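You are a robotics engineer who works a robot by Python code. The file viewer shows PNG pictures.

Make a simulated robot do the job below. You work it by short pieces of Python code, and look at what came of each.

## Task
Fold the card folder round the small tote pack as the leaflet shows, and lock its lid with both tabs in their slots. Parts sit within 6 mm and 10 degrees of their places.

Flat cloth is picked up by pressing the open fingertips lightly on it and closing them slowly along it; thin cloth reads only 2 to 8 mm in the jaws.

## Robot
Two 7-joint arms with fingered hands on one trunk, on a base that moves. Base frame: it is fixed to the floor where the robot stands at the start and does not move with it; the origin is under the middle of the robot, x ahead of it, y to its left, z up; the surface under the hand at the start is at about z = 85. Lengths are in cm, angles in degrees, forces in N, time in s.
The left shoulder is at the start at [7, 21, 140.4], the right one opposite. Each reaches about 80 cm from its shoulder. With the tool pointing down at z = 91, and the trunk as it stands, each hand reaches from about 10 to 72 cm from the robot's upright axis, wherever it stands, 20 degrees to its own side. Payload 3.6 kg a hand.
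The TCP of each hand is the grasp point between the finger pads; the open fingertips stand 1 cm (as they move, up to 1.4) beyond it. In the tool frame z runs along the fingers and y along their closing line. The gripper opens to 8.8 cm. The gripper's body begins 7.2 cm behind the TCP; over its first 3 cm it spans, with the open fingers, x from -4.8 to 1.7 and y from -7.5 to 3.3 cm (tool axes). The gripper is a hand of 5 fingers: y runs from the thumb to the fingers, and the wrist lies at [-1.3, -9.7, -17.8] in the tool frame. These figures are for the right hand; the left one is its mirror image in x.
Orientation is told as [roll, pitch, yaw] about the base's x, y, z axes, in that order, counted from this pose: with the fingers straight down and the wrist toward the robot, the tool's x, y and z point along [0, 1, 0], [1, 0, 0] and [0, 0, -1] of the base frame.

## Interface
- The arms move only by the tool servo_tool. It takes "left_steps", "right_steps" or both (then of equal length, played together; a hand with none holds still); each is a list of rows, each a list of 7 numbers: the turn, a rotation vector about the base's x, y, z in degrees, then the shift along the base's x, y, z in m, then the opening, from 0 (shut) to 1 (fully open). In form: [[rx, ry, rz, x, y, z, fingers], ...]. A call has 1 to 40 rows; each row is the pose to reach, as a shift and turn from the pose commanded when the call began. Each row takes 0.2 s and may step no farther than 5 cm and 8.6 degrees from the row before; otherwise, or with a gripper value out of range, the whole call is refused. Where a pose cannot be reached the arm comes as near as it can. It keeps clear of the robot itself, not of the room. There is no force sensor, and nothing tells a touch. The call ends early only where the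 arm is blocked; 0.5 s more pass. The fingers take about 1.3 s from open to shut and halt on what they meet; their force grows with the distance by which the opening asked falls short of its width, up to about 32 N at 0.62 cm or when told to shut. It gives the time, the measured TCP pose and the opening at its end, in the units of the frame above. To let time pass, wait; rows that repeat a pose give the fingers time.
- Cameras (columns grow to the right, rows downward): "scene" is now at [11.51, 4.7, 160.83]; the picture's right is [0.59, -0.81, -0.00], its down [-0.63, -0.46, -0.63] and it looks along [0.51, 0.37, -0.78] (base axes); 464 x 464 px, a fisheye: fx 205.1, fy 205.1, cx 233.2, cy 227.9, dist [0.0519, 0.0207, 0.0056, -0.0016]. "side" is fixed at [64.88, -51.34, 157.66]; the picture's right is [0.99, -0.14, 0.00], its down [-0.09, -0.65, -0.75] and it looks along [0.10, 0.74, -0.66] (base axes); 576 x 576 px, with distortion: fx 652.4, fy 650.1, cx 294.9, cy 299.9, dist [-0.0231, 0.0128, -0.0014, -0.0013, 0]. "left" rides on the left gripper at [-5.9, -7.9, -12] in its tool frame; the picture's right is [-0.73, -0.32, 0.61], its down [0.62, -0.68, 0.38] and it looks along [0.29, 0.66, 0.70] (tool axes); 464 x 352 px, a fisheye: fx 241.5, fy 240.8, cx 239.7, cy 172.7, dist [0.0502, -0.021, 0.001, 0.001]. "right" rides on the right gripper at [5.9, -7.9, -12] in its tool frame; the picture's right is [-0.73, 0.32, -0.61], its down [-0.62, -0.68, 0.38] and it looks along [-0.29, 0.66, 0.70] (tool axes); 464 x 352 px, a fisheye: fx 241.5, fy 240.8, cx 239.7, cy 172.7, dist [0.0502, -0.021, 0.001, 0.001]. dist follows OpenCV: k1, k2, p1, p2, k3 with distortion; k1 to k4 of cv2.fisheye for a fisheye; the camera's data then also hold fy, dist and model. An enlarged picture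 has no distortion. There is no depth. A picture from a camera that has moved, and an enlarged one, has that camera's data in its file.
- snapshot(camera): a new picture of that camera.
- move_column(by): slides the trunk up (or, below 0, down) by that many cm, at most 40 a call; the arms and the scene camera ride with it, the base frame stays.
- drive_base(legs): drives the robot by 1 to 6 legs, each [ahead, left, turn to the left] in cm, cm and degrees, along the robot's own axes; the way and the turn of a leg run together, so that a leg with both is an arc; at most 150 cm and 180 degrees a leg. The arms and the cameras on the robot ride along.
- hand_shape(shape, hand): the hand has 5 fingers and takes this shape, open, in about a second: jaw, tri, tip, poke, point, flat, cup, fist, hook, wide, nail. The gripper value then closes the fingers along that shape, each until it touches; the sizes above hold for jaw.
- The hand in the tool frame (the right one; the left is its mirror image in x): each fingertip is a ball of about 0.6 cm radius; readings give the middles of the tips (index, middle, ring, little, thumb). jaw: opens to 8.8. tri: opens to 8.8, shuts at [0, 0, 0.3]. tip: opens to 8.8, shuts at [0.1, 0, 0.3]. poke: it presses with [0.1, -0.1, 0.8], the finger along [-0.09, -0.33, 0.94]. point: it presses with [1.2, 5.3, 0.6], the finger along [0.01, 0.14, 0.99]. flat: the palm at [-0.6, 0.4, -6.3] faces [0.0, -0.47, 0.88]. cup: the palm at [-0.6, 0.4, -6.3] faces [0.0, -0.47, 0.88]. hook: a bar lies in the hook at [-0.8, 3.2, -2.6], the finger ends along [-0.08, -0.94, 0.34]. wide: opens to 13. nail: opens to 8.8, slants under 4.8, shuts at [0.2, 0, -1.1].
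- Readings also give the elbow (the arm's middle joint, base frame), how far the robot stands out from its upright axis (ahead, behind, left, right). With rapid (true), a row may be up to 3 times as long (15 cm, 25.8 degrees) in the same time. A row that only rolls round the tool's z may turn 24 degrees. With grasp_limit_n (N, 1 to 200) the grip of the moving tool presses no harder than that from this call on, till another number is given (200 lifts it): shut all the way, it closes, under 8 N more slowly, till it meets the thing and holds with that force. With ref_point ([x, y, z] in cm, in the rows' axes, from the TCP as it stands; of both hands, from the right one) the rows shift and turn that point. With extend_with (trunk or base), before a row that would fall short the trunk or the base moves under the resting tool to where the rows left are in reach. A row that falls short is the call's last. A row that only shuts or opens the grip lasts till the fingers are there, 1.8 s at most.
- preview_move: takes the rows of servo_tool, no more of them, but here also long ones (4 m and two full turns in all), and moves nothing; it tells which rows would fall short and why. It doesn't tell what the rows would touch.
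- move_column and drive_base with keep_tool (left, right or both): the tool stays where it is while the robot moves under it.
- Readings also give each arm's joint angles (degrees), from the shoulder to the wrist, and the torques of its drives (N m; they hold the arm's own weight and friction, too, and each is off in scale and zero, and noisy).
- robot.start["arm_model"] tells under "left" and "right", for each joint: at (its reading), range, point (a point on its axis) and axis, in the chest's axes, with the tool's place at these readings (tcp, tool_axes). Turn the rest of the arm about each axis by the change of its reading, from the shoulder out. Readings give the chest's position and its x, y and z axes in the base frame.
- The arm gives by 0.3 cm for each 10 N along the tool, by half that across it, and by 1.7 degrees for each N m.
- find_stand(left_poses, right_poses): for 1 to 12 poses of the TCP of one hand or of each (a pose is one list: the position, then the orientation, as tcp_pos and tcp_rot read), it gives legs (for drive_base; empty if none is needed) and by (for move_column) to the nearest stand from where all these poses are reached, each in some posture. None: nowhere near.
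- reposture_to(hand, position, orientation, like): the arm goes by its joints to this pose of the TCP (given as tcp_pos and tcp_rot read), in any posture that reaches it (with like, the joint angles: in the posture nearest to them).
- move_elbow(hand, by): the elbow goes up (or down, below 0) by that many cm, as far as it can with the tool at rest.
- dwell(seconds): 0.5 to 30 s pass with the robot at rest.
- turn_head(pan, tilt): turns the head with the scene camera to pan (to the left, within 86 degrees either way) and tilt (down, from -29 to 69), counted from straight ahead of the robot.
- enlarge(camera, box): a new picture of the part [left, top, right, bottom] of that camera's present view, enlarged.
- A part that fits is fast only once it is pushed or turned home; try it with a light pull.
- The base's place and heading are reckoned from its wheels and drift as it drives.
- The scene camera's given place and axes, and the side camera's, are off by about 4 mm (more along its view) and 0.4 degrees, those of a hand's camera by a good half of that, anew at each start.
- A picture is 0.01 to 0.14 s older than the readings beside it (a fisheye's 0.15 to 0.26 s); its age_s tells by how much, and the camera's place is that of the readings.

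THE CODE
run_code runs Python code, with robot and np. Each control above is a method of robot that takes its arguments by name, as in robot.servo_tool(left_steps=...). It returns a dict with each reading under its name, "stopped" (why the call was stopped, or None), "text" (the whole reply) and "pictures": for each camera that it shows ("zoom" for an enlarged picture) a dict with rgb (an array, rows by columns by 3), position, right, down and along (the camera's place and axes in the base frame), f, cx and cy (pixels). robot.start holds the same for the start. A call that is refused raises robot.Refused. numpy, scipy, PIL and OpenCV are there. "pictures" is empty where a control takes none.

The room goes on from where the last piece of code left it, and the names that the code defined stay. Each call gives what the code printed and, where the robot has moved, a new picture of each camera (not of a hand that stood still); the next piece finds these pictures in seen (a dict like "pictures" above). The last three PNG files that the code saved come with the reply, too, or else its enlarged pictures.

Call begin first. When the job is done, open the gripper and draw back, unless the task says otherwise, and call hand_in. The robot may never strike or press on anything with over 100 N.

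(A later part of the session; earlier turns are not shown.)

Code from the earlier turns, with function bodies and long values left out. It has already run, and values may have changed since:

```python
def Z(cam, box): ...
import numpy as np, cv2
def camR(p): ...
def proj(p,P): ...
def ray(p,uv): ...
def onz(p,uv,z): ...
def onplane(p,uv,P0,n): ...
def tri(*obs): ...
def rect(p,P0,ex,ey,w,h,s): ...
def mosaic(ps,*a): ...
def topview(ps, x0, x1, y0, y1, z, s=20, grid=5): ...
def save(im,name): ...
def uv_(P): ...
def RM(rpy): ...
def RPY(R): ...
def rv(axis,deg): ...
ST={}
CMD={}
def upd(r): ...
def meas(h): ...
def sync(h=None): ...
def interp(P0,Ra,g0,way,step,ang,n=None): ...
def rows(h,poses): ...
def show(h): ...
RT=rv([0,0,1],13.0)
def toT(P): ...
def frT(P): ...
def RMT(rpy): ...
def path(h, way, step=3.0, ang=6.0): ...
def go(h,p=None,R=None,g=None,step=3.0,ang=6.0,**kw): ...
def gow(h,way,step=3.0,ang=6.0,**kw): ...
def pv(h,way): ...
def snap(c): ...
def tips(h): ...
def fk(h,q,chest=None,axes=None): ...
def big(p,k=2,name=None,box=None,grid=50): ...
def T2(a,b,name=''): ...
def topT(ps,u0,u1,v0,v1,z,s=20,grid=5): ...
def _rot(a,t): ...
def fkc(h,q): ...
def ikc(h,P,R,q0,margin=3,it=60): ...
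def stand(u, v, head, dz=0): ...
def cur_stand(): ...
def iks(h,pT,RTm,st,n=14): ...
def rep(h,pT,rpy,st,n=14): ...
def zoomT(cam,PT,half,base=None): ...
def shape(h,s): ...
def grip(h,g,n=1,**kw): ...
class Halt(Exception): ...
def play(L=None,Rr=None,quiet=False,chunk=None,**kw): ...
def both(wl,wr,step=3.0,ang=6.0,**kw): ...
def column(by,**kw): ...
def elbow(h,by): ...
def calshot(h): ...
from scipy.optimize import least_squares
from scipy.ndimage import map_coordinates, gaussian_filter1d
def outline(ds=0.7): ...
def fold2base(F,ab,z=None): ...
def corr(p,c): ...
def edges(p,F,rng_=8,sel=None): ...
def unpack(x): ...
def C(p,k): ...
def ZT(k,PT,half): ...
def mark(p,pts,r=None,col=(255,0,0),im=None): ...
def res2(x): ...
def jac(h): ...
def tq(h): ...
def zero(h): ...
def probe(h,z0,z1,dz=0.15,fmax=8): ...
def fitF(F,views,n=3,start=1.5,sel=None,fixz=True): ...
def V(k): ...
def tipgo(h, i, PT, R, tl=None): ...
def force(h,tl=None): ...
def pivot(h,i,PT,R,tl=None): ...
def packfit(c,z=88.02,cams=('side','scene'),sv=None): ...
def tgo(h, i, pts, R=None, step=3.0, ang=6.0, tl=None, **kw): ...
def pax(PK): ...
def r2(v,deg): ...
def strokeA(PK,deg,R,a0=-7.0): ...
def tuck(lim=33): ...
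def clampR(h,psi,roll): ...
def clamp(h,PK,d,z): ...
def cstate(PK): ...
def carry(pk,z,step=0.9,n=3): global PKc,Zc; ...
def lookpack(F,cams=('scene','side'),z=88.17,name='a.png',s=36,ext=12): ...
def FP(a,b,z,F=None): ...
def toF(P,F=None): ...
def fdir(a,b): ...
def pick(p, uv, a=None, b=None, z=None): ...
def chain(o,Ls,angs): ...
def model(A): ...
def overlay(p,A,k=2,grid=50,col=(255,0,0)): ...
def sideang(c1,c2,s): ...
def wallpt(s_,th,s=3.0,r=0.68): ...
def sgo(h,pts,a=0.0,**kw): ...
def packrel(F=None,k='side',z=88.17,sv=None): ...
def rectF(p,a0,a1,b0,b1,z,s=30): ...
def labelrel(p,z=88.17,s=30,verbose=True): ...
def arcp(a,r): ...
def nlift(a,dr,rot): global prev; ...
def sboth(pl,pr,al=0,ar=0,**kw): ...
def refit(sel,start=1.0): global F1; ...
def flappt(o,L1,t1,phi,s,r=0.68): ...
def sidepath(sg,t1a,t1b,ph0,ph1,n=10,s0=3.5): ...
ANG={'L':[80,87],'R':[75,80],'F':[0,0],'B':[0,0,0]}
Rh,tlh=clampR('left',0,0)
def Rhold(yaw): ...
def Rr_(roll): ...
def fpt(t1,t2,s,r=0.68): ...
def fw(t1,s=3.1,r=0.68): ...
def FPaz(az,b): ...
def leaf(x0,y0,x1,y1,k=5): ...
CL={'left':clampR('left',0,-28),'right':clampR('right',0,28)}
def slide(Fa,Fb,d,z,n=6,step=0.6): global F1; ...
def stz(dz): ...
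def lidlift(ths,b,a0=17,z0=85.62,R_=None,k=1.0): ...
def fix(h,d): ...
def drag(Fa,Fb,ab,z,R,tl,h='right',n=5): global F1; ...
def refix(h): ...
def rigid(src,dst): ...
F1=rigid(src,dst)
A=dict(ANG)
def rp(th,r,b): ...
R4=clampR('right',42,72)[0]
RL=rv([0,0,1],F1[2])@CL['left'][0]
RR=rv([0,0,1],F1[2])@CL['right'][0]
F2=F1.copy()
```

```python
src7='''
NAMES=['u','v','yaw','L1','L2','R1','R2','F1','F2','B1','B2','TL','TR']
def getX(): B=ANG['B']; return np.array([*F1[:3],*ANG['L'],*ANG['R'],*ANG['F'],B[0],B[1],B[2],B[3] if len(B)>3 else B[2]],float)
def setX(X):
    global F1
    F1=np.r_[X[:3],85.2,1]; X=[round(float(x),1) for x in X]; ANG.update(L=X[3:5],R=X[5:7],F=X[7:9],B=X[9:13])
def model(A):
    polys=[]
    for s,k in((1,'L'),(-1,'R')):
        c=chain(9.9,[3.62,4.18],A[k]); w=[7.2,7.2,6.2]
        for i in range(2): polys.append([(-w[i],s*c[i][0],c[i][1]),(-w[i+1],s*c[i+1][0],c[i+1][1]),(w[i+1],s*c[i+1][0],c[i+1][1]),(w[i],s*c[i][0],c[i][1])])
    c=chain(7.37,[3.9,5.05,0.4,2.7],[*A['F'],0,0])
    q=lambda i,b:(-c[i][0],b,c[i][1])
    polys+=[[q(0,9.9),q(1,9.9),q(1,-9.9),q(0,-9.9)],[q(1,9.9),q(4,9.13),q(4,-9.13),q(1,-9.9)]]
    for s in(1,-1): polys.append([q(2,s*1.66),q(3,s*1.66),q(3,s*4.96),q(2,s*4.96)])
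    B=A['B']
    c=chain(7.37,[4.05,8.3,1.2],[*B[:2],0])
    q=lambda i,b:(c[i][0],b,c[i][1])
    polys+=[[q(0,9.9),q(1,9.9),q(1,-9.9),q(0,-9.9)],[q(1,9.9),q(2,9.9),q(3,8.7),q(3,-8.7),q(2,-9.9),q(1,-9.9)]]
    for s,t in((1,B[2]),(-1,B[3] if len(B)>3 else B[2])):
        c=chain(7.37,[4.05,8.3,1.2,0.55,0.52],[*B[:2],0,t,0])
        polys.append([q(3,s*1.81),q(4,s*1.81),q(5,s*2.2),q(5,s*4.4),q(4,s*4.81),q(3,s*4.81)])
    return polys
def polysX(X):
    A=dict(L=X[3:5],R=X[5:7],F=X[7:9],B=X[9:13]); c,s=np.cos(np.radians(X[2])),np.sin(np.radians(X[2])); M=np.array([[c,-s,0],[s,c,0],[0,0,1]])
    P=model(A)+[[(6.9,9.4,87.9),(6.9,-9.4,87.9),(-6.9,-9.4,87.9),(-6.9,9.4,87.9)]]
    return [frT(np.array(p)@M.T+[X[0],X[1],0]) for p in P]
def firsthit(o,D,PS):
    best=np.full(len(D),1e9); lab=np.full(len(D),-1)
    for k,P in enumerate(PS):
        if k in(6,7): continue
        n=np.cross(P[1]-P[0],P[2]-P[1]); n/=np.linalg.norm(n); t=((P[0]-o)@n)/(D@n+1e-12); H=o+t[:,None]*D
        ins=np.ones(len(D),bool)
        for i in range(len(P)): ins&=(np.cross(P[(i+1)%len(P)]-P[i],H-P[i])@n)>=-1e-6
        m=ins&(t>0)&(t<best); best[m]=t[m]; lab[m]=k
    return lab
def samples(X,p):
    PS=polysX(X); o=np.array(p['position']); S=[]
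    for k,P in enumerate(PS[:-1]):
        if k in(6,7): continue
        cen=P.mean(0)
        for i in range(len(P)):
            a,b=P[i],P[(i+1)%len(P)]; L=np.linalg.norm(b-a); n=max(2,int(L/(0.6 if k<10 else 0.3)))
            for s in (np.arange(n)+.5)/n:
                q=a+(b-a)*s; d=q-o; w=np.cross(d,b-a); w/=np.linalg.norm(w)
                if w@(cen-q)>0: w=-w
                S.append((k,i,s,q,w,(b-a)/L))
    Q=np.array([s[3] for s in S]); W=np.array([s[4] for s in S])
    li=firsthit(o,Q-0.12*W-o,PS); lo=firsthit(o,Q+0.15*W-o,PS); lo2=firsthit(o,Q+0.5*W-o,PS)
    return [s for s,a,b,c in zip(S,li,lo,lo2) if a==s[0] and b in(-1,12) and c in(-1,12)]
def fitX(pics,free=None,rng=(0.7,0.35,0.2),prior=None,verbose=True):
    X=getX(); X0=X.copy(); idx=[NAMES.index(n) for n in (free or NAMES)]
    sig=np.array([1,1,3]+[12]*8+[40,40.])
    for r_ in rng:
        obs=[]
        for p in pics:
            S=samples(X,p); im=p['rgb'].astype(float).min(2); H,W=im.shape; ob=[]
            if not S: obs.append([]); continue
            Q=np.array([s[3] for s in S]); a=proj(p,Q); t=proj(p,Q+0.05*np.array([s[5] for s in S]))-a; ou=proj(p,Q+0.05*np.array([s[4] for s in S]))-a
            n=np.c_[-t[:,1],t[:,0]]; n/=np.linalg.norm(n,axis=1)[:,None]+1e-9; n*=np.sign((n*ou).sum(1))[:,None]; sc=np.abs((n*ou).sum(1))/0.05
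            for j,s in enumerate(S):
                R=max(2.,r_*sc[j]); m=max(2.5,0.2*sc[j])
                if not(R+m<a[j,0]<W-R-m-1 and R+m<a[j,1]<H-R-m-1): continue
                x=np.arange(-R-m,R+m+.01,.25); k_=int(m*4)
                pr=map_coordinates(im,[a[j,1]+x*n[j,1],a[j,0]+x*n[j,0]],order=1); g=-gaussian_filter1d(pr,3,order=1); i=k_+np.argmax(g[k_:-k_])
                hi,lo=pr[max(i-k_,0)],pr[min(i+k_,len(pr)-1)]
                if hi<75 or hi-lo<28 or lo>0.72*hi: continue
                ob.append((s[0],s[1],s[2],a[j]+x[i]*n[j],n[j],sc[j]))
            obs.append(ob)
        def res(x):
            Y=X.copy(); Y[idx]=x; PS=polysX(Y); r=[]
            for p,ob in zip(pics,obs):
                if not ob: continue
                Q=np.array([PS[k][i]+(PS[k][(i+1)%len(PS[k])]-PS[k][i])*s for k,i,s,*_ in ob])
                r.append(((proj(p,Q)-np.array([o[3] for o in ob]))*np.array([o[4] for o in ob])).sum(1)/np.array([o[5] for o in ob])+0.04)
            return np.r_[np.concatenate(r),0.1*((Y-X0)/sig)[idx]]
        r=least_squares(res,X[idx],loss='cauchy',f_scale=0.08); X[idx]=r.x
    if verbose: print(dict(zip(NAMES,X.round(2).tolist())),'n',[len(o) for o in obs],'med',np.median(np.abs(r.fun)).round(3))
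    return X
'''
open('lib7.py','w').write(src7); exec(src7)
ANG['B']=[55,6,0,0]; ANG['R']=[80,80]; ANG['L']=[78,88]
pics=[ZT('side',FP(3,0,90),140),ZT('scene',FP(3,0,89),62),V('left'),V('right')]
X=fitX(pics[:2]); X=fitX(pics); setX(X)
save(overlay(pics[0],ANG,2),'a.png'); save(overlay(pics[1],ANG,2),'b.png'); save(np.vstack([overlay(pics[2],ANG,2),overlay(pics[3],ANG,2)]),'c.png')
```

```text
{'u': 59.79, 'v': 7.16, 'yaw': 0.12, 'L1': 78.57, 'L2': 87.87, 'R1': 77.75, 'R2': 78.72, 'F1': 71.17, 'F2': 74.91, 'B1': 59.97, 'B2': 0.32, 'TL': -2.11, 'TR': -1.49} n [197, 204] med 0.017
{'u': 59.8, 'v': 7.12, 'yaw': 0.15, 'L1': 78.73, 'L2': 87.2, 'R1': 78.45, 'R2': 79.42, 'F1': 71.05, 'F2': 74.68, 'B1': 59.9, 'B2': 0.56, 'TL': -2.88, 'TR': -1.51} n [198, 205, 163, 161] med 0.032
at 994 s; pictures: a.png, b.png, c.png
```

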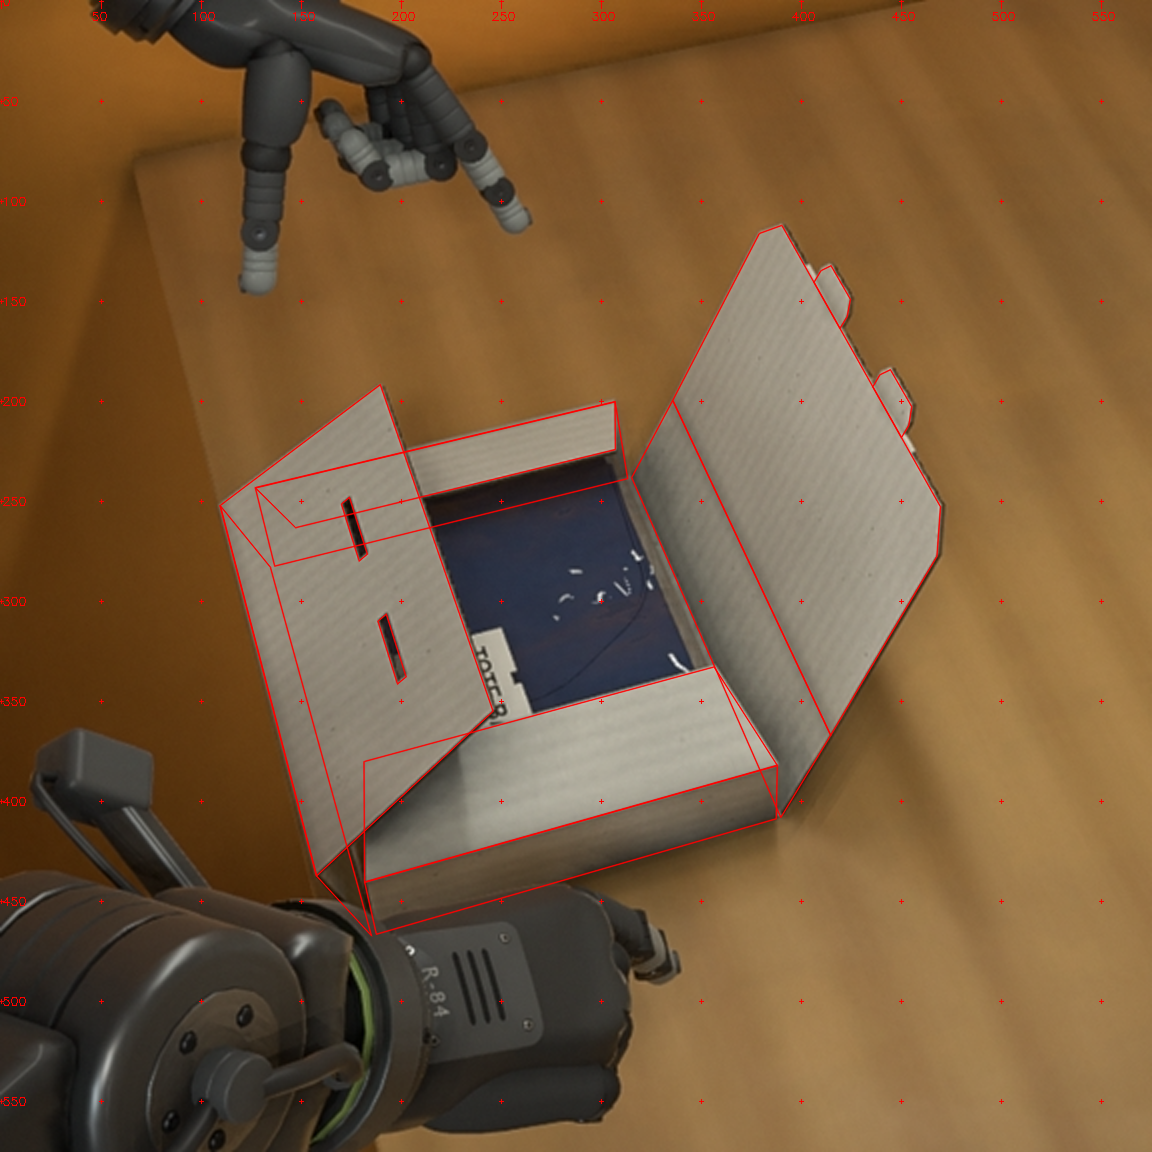

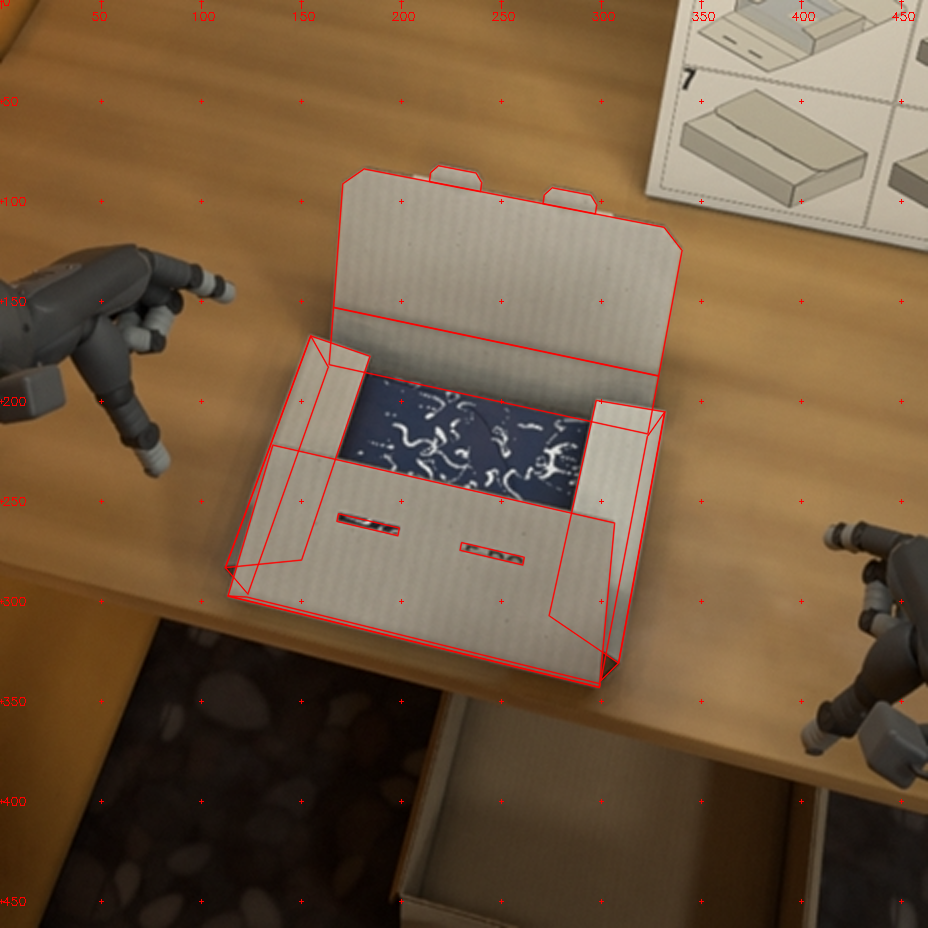

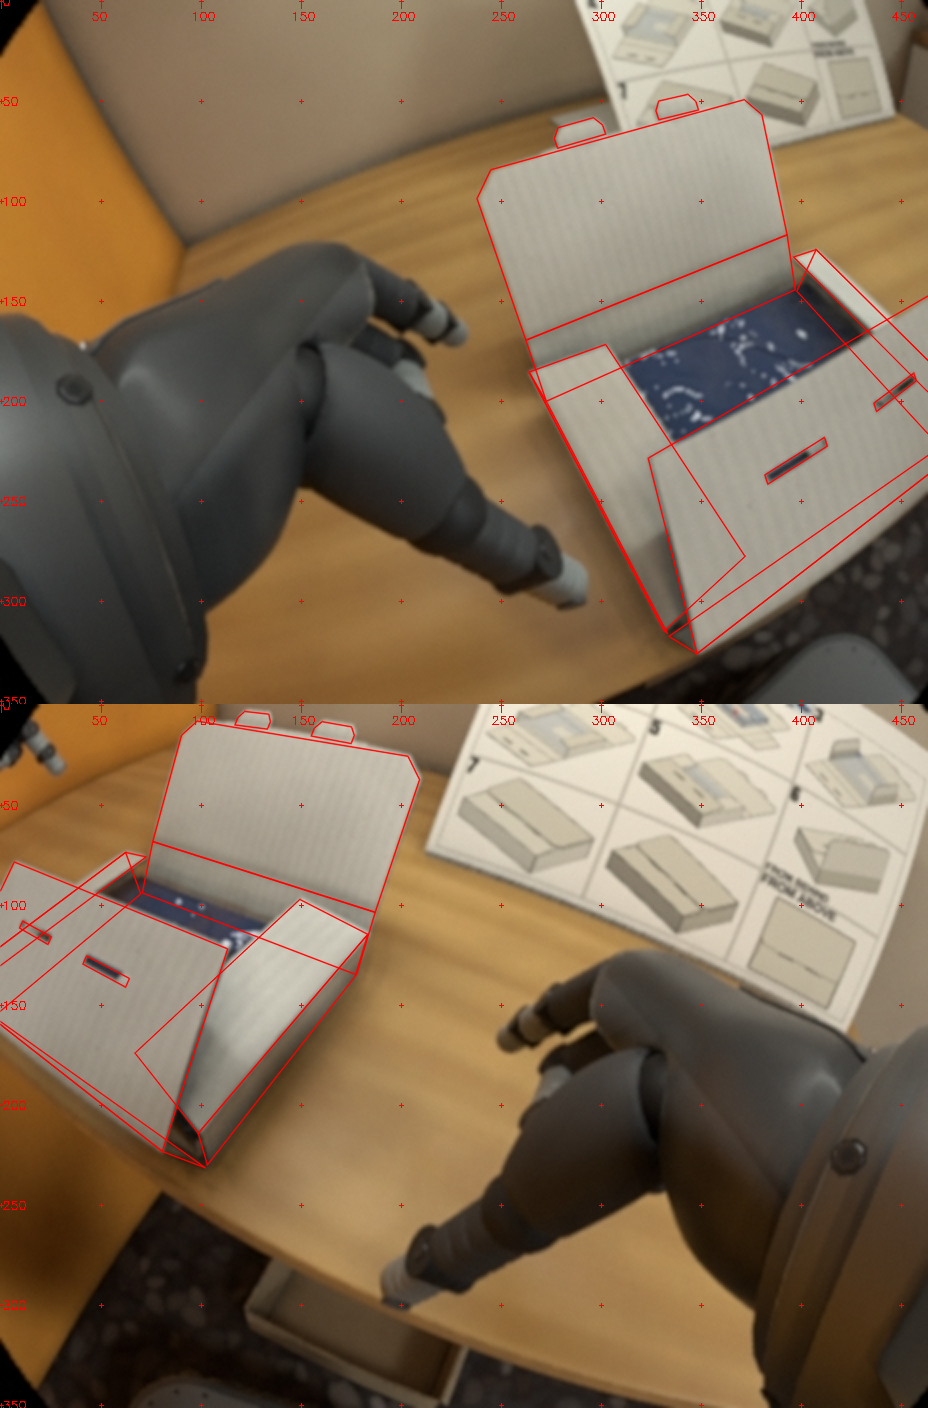

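```python
ps=ZT('side',FP(1.5,-2,88),60); save(big(ps,2),'a.png')
save(rectF(pics[0],-4,9,-11,11,87.95,40),'b.png')
RLh=rv(frT(fdir(0,1)),-18)@Rhold(-90+F1[2])
print(RPY(RT.T@RLh),(np.array(ST['left_fingertips'])@(RT.T@RLh).T).round(1))
rep('left',FP(1.5,-0.3,88.5),RT.T@RLh,cur_stand())
RB=clampR('right',42,60)[0]
for q in(rp(55,6.2,-6),rp(88,6,-6)): rep('right',tipgo('right',0,q,RB),RT.T@RB,cur_stand())
RTb=RT@rv([0,0,1],90+F1[2])@RM([0,10,0]); print((np.array(ST['right_fingertips'])@(RT.T@RTb).T).round(1))
for q in(FP(8,3.3,100),FP(8,-3.3,100)): rep('right',tipgo('right',0,q,RTb),RT.T@RTb,cur_stand())
```

```text
[ 17.99926232  -0.40730722 -89.64514692] [[ 0.  -4.9 -0.2]
 [-0.6  0.3  4. ]
 [ 0.5  0.6  5. ]
 [ 1.3  0.7  5.9]
 [-0.1  5.  -0.2]]
left [61.3  6.8 88.5] [ 18.  -0. -90.] 14 elbow [ 28.  15. 111.] [ 38.  32. 121.] q [   9.   -3.   -8.   76.   38.  -74. -105.] [ 48.  29. -93.  76. -89.  26. 103.]
right [67.2 -2.2 90.3] [60. -0. 41.] 14 elbow [ 50. -26. 118.] [ 48. -23. 116.] q [ 40.  15. -67.  24. 145. -59. -53.] [ 34.   0.  17.  24.  60. -75. -49.]
right [63.8 -2.2 91.2] [60. -0. 41.] 13 elbow [ 50. -33. 119.] [ 41. -23. 112.] q [ 43.  27. -88.  50. -14.  44. 124.] [ 19.  -0.   9.  50.  66. -78. -37.]
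[[-0.   4.8 -1.1]
 [ 0.7  0.4  4. ]
 [ 2.   0.2  4.7]
 [ 3.   0.2  5.3]
 [ 0.  -5.   0.8]]
right [ 67.8   5.7 101.1] [ 0. 10. 90.] 12 elbow [ 56. -26. 126.] [ 59. -21. 139.] q [ 61.  17. -83.  73.  76. -56. -27.] [  92.    6. -137.   73.  -47.   23.  140.]
right [ 67.8  -0.9 101.1] [ 0. 10. 90.] 13 elbow [ 55. -32. 127.] [ 59. -25. 142.] q [ 60.  29. -82.  83.  78. -56. -29.] [  97.   13. -144.   83.  144.  -18.  -52.]
at 996 s; pictures: a.png, b.png
```

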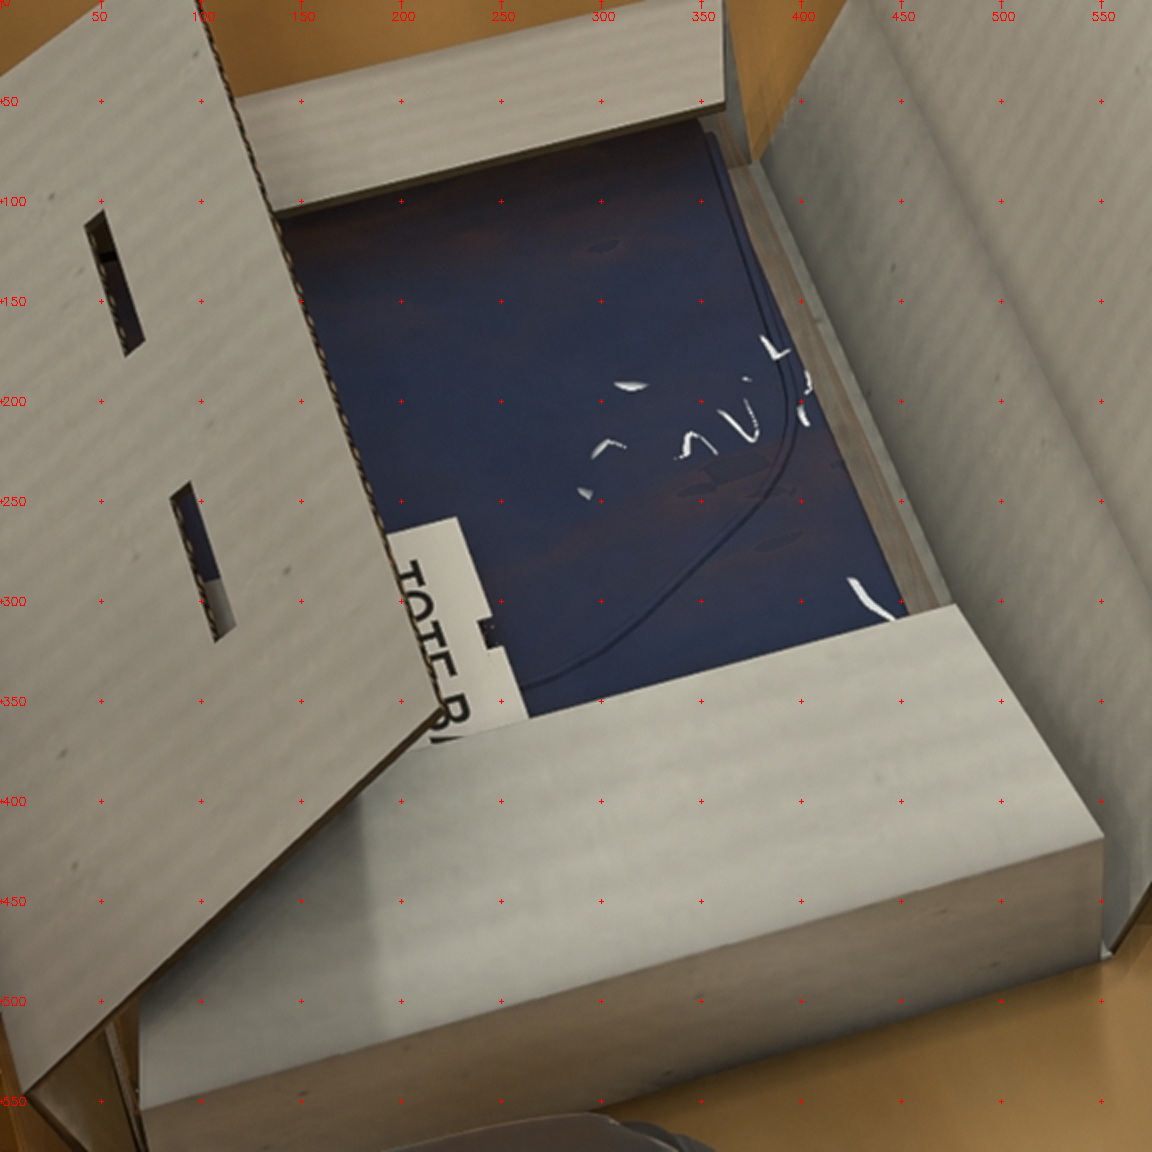

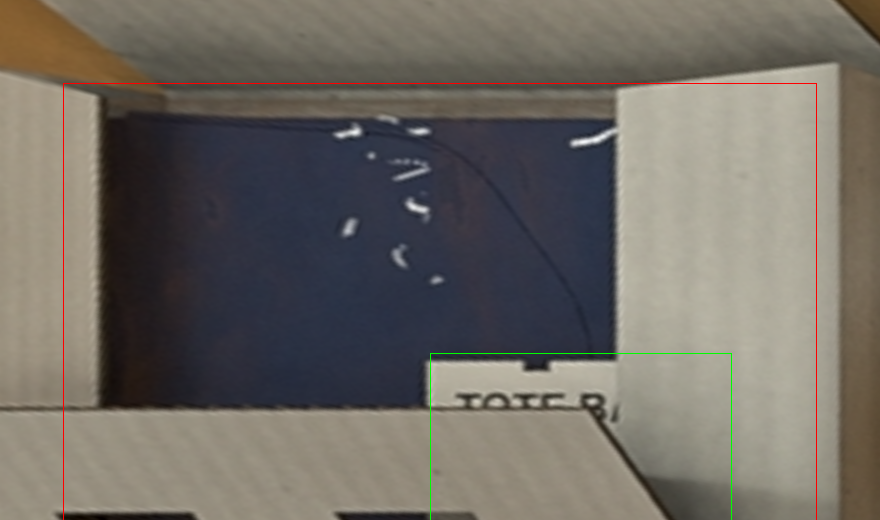

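```python
def lp(t1,t2,s,b,r=0.68):
    q=flappt(7.37,4.05,t1,t1+t2,s,r); return FP(q[0],b,q[1])
tgo('left',0,[FP(-1,8,101)],rv([0,0,1],F1[2]-30)@RMT([0,0,0]),tl=tlh)
tgo('left',0,[FP(1.5,-0.3,101)],RLh,tl=tlh)
tgo('right',0,[FP(8,-17,99)],clampR('right',30,45)[0])
column(-6); refix('left'); refix('right')
print([toF(t).round(2) for t in tips('left')])
tgo('left',0,[FP(1.7,-0.4,92),FP(1.7,-0.4,89.4)],RLh,tl=tlh,step=1.5); zero('left')
for z in(88.5,88.1,87.8):
    tgo('left',0,[FP(1.7,-0.4,z)],RLh,tl=tlh,quiet=True); print(z,force('left'),[toF(t).round(2) for t in tips('left')[[0,4]]])
RB=clampR('right',40,62)[0]
tgo('right',0,[lp(48,0,2.0,-13)],RB)
save(overlay(V('right'),ANG,2),'a.png'); save(overlay(ZT('scene',FP(3,0,89),66),ANG,2),'b.png')
```

```text
left T [ 58.85  14.96 101.33] err [ 0.05 -0.14  0.06] 0.2deg gap 8.26 elbowT [ 24.   31.2 113.8] q [9.6, 29.9, -27.5, 113.3, 36.0, -68.5, -6.1]
left T [ 61.19   6.63 101.37] err [-0.03 -0.17  0.11] 0.3deg gap 8.26 elbowT [ 31.6  31.2 116.1] q [26.7, 28.0, -45.7, 100.9, 61.8, -65.4, -64.5]
right T [ 63.5  -12.4   98.88] err [-0.16 -0.01 -0.25] 0.6deg gap 8.18 elbowT [ 41.5 -46.4 122.7] q [19.9, 54.6, -52.5, 95.8, 103.8, -27.1, -5.6]
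chest [18.59, -1.96, 134.39] None
left T [61.2   6.57 95.57] err [-0.02 -0.23  0.31] 0.4deg gap 8.26 elbowT [ 31.5  31.1 110.3] q [26.6, 28.1, -45.4, 101.3, 61.8, -65.8, -64.6]
right T [ 63.44 -12.34  93.  ] err [-0.22  0.06 -0.13] 0.6deg gap 8.18 elbowT [ 41.7 -46.5 116.4] q [19.9, 54.6, -52.4, 95.9, 103.6, -27.2, -5.3]
fixed left [-0.02 -0.23  0.31]
[array([ 1.45, -5.61, 95.41]), array([ 0.83, -0.21, 99.58]), array([1.910e+00, 3.000e-02, 1.006e+02]), array([  2.77,   0.14, 101.48]), array([ 1.36,  4.42, 95.38])]
left T [61.42  6.65 89.65] err [ 0.   -0.04 -0.01] 0.3deg gap 8.26 elbowT [ 31.1  29.9 108.9] q [24.2, 25.7, -47.3, 91.4, 62.3, -59.1, -73.1]
88.5 [-1.4  1.  -0.5] [array([ 1.55, -5.46, 88.45]), array([ 1.62,  4.71, 88.52])]
88.1 [-2.1  2.5 -3.7] [array([ 1.64, -5.41, 88.5 ]), array([ 1.71,  4.69, 88.41])]
87.8 [ -0.8   3.3 -11. ] [array([ 1.75, -5.29, 88.33]), array([ 1.74,  4.69, 88.43])]
right T [67.81 -9.14 89.06] err [-0.28 -0.04 -0.2 ] 0.3deg gap 8.18 elbowT [ 46.8 -34.7 111.3] q [29.5, 29.0, -43.6, 49.4, 124.1, -61.6, -37.0]
at 1017 s; pictures: scene, right, left, side, a.png, b.png
```

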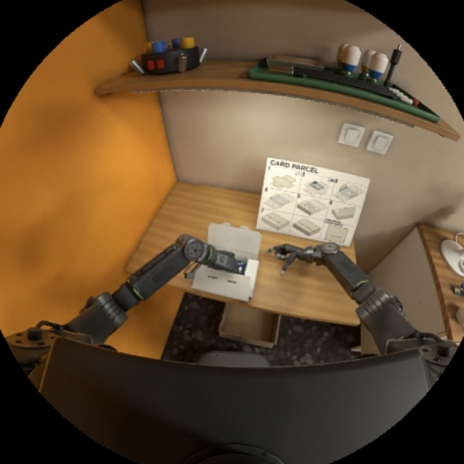

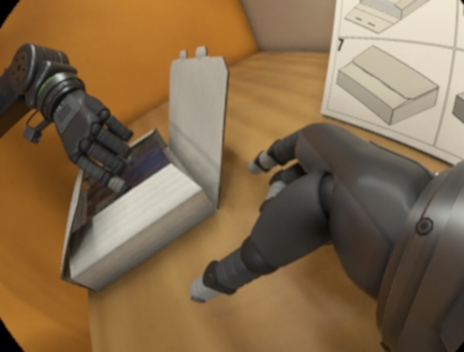

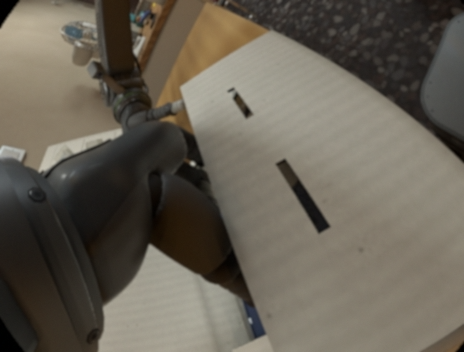

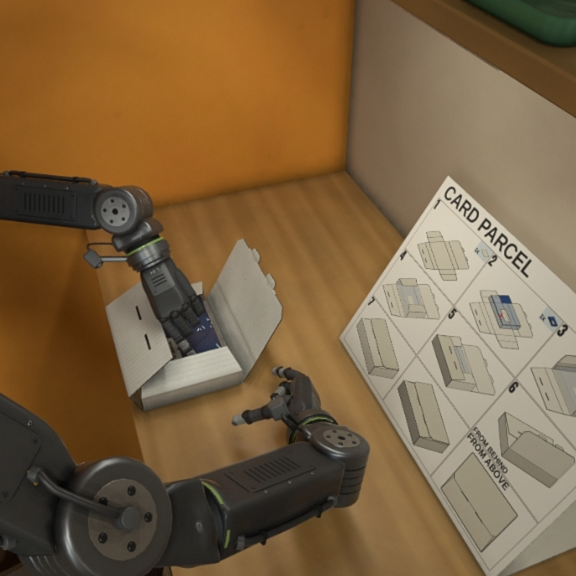

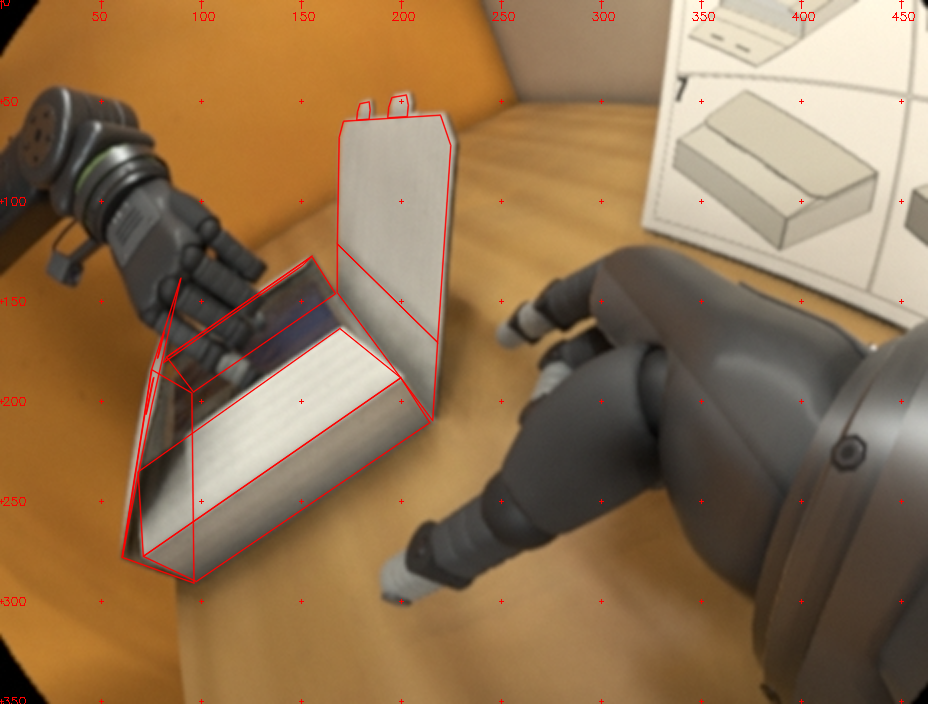

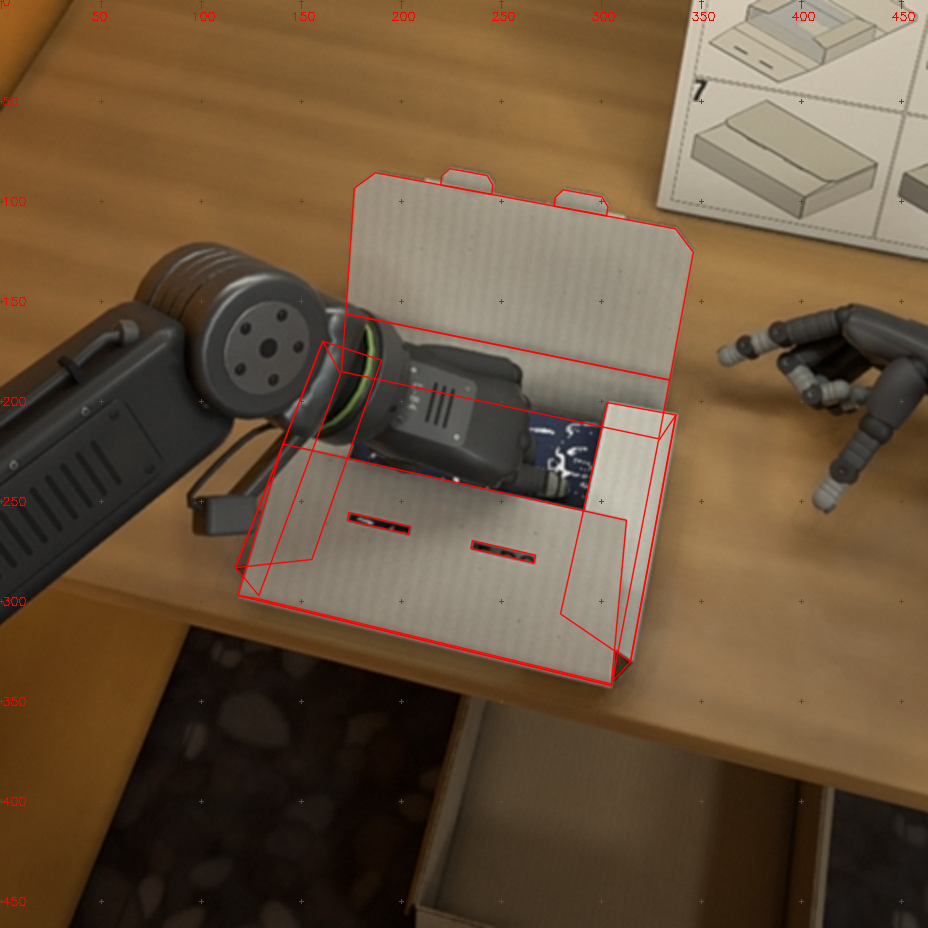

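```python
tgo('left',0,[FP(1.7,-0.4,87.15)],RLh,tl=tlh,quiet=True); print(force('left'))
tgo('right',0,[lp(50,0,2.0,-7.8)],RB,step=1.5); zero('right')
def look(free=None,h=66,cams=('side','scene','right'),cen=None,**kw):
    global pics
    cen=FP(3,0,90) if cen is None else cen
    pics=[ZT('side',cen,140) if c=='side' else ZT('scene',cen,h) if c=='scene' else V(c) for c in cams]
    setX(fitX(pics,free,**kw)); return pics
tgo('right',0,[lp(60,0,2.0,-7.7),lp(68,4,2.0,-7.5),lp(76,6,2.0,-7.3),lp(84,8,2.0,-7.2)],RB,step=0.4); print(force('right'))
ANG['B']=[84,9,0,0]; look(['u','v','yaw','B1','B2'],rng=(1.5,0.7,0.3))
save(overlay(pics[2],ANG,2),'a.png'); save(overlay(pics[1],ANG,2),'b.png'); save(overlay(pics[0],ANG,1),'c.png')
```

```text
[ -2.5   5.  -22.5]
right T [67.88 -4.01 89.1 ] err [-0.06 -0.11 -0.32] 0.2deg gap 8.18 elbowT [ 46.9 -32.4 110.5] q [31.0, 23.8, -44.8, 49.1, 120.9, -57.5, -34.2]
right T [64.55 -3.46 91.11] err [-0.01 -0.15 -0.16] 0.1deg gap 8.05 elbowT [ 44.7 -35.9 110.6] q [25.8, 30.8, -47.9, 66.6, 120.6, -49.3, -26.7]
[-2.2 -1.9  1.3]
{'u': 59.74, 'v': 7.04, 'yaw': 0.23, 'L1': 78.7, 'L2': 87.2, 'R1': 78.5, 'R2': 79.4, 'F1': 71.0, 'F2': 74.7, 'B1': 91.02, 'B2': 6.1, 'TL': 0.0, 'TR': 0.0} n [82, 112, 88] med 0.045
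at 1027 s; pictures: scene, right, side, a.png, b.png, c.png
```

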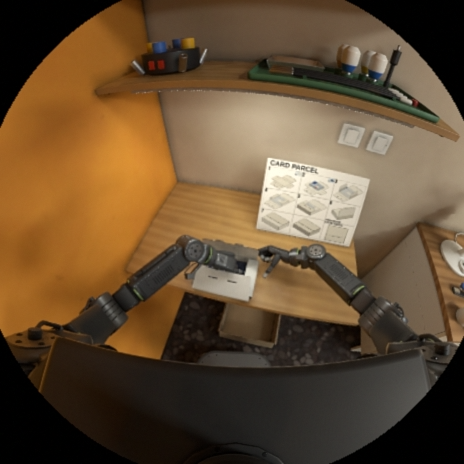

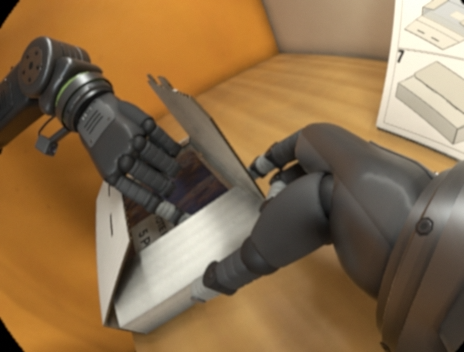

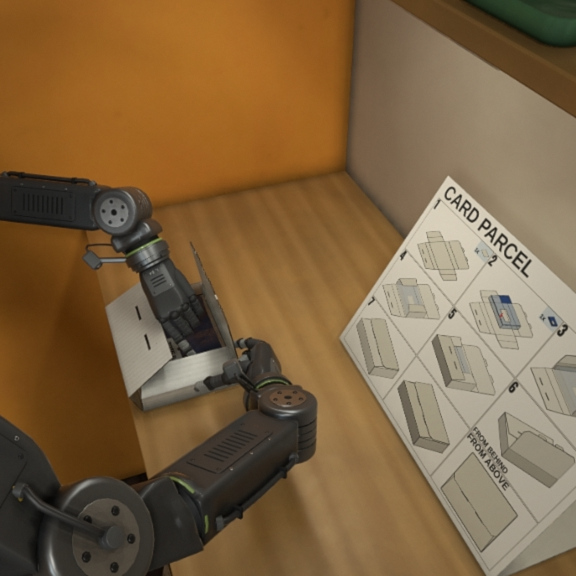

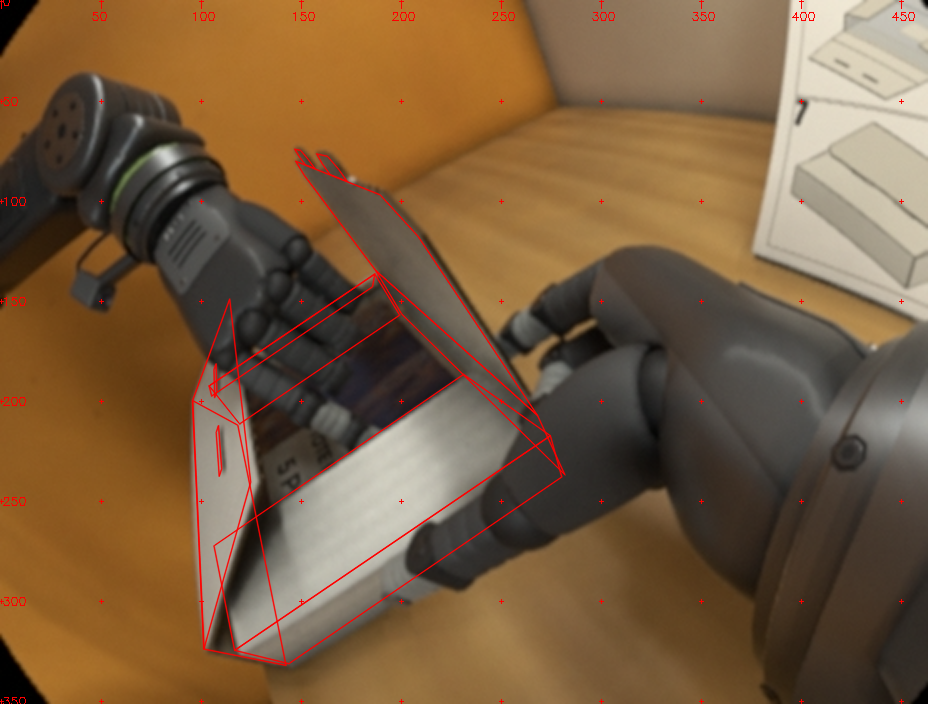

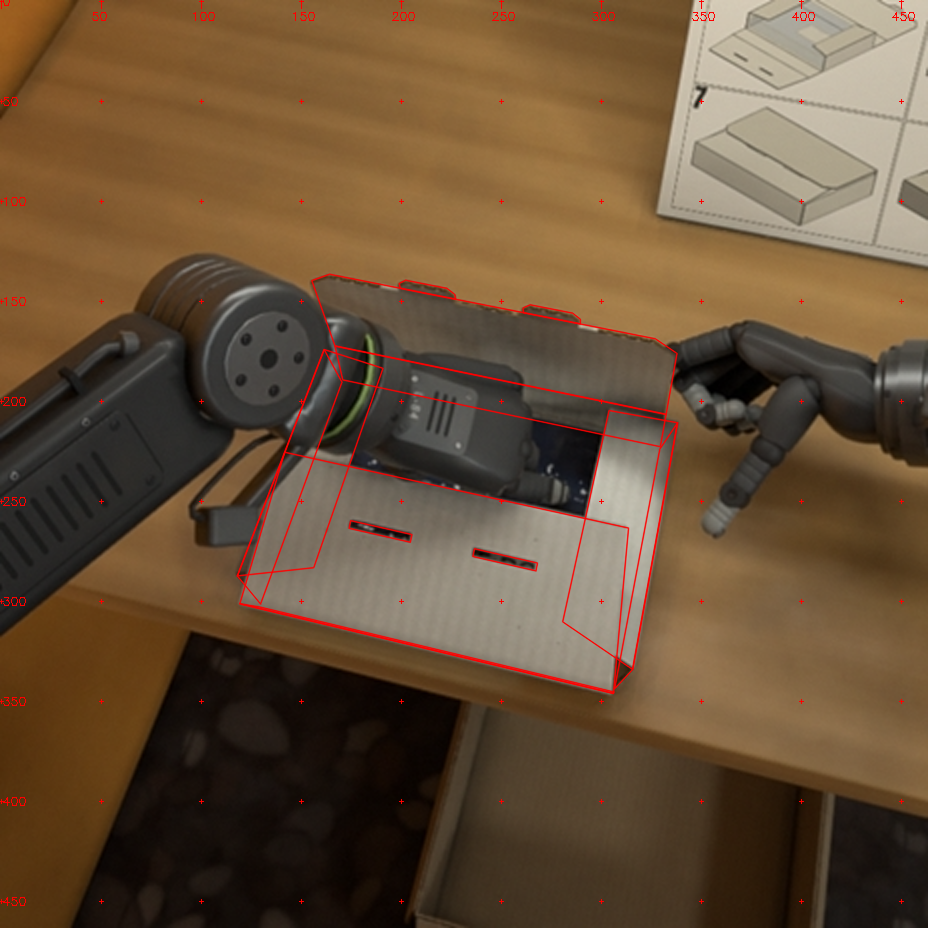

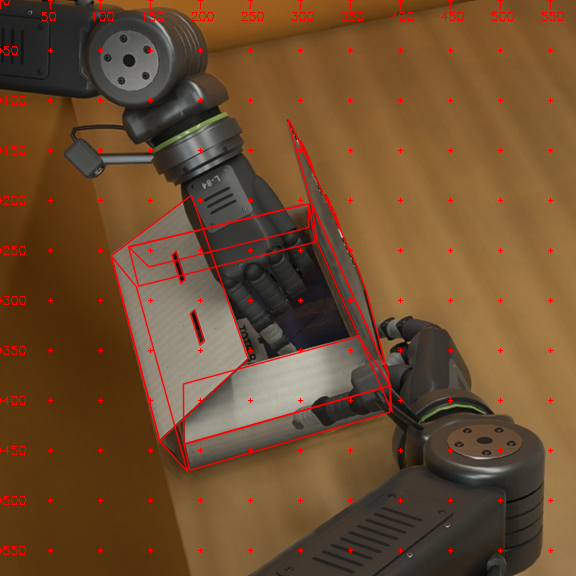

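```python
tgo('right',0,[lp(87.5,9,2.0,-7.2)],RB,step=0.3); upd(robot.dwell(seconds=4)); print(force('right'))
look(['u','v','yaw','B1','B2'])
tgo('right',0,[lp(76,6,2.0,-7.3),lp(62,0,2.0,-7.7)],RB,step=0.5)
ANG['B']=[80,1,0,0]; look(['u','v','yaw','B1','B2'],rng=(2.5,1.2,0.6,0.3))
upd(robot.dwell(seconds=3)); look(['u','v','yaw','B1','B2'])
save(overlay(pics[2],ANG,2),'a.png'); save(overlay(pics[1],ANG,2),'b.png'); save(overlay(pics[0],ANG,1),'c.png')
```

```text
right T [64.55 -3.07 91.15] err [-0.09 -0.07 -0.19] 0.1deg gap 7.62 elbowT [ 44.9 -36.  110.4] q [25.9, 30.6, -48.0, 66.8, 120.4, -49.1, -26.3]
[-0.9 -1.8  0.5]
{'u': 59.71, 'v': 7.02, 'yaw': 0.3, 'L1': 78.7, 'L2': 87.2, 'R1': 78.5, 'R2': 79.4, 'F1': 71.0, 'F2': 74.7, 'B1': 93.86, 'B2': 2.62, 'TL': 0.0, 'TR': 0.0} n [79, 106, 104] med 0.045
right T [67.27 -3.58 90.18] err [-0.23 -0.04 -0.13] 0.3deg gap 8.31 elbowT [ 46.8 -33.6 110.8] q [30.2, 25.9, -46.4, 54.2, 121.5, -55.0, -31.6]
{'u': 59.69, 'v': 7.05, 'yaw': 0.29, 'L1': 78.7, 'L2': 87.2, 'R1': 78.5, 'R2': 79.4, 'F1': 71.0, 'F2': 74.7, 'B1': 82.82, 'B2': 1.02, 'TL': 0.0, 'TR': 0.0} n [95, 120, 141] med 0.048
{'u': 59.69, 'v': 7.04, 'yaw': 0.3, 'L1': 78.7, 'L2': 87.2, 'R1': 78.5, 'R2': 79.4, 'F1': 71.0, 'F2': 74.7, 'B1': 83.71, 'B2': -0.46, 'TL': 0.0, 'TR': 0.0} n [92, 113, 107] med 0.04
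at 1045 s; pictures: scene, right, side, a.png, b.png, c.png
```

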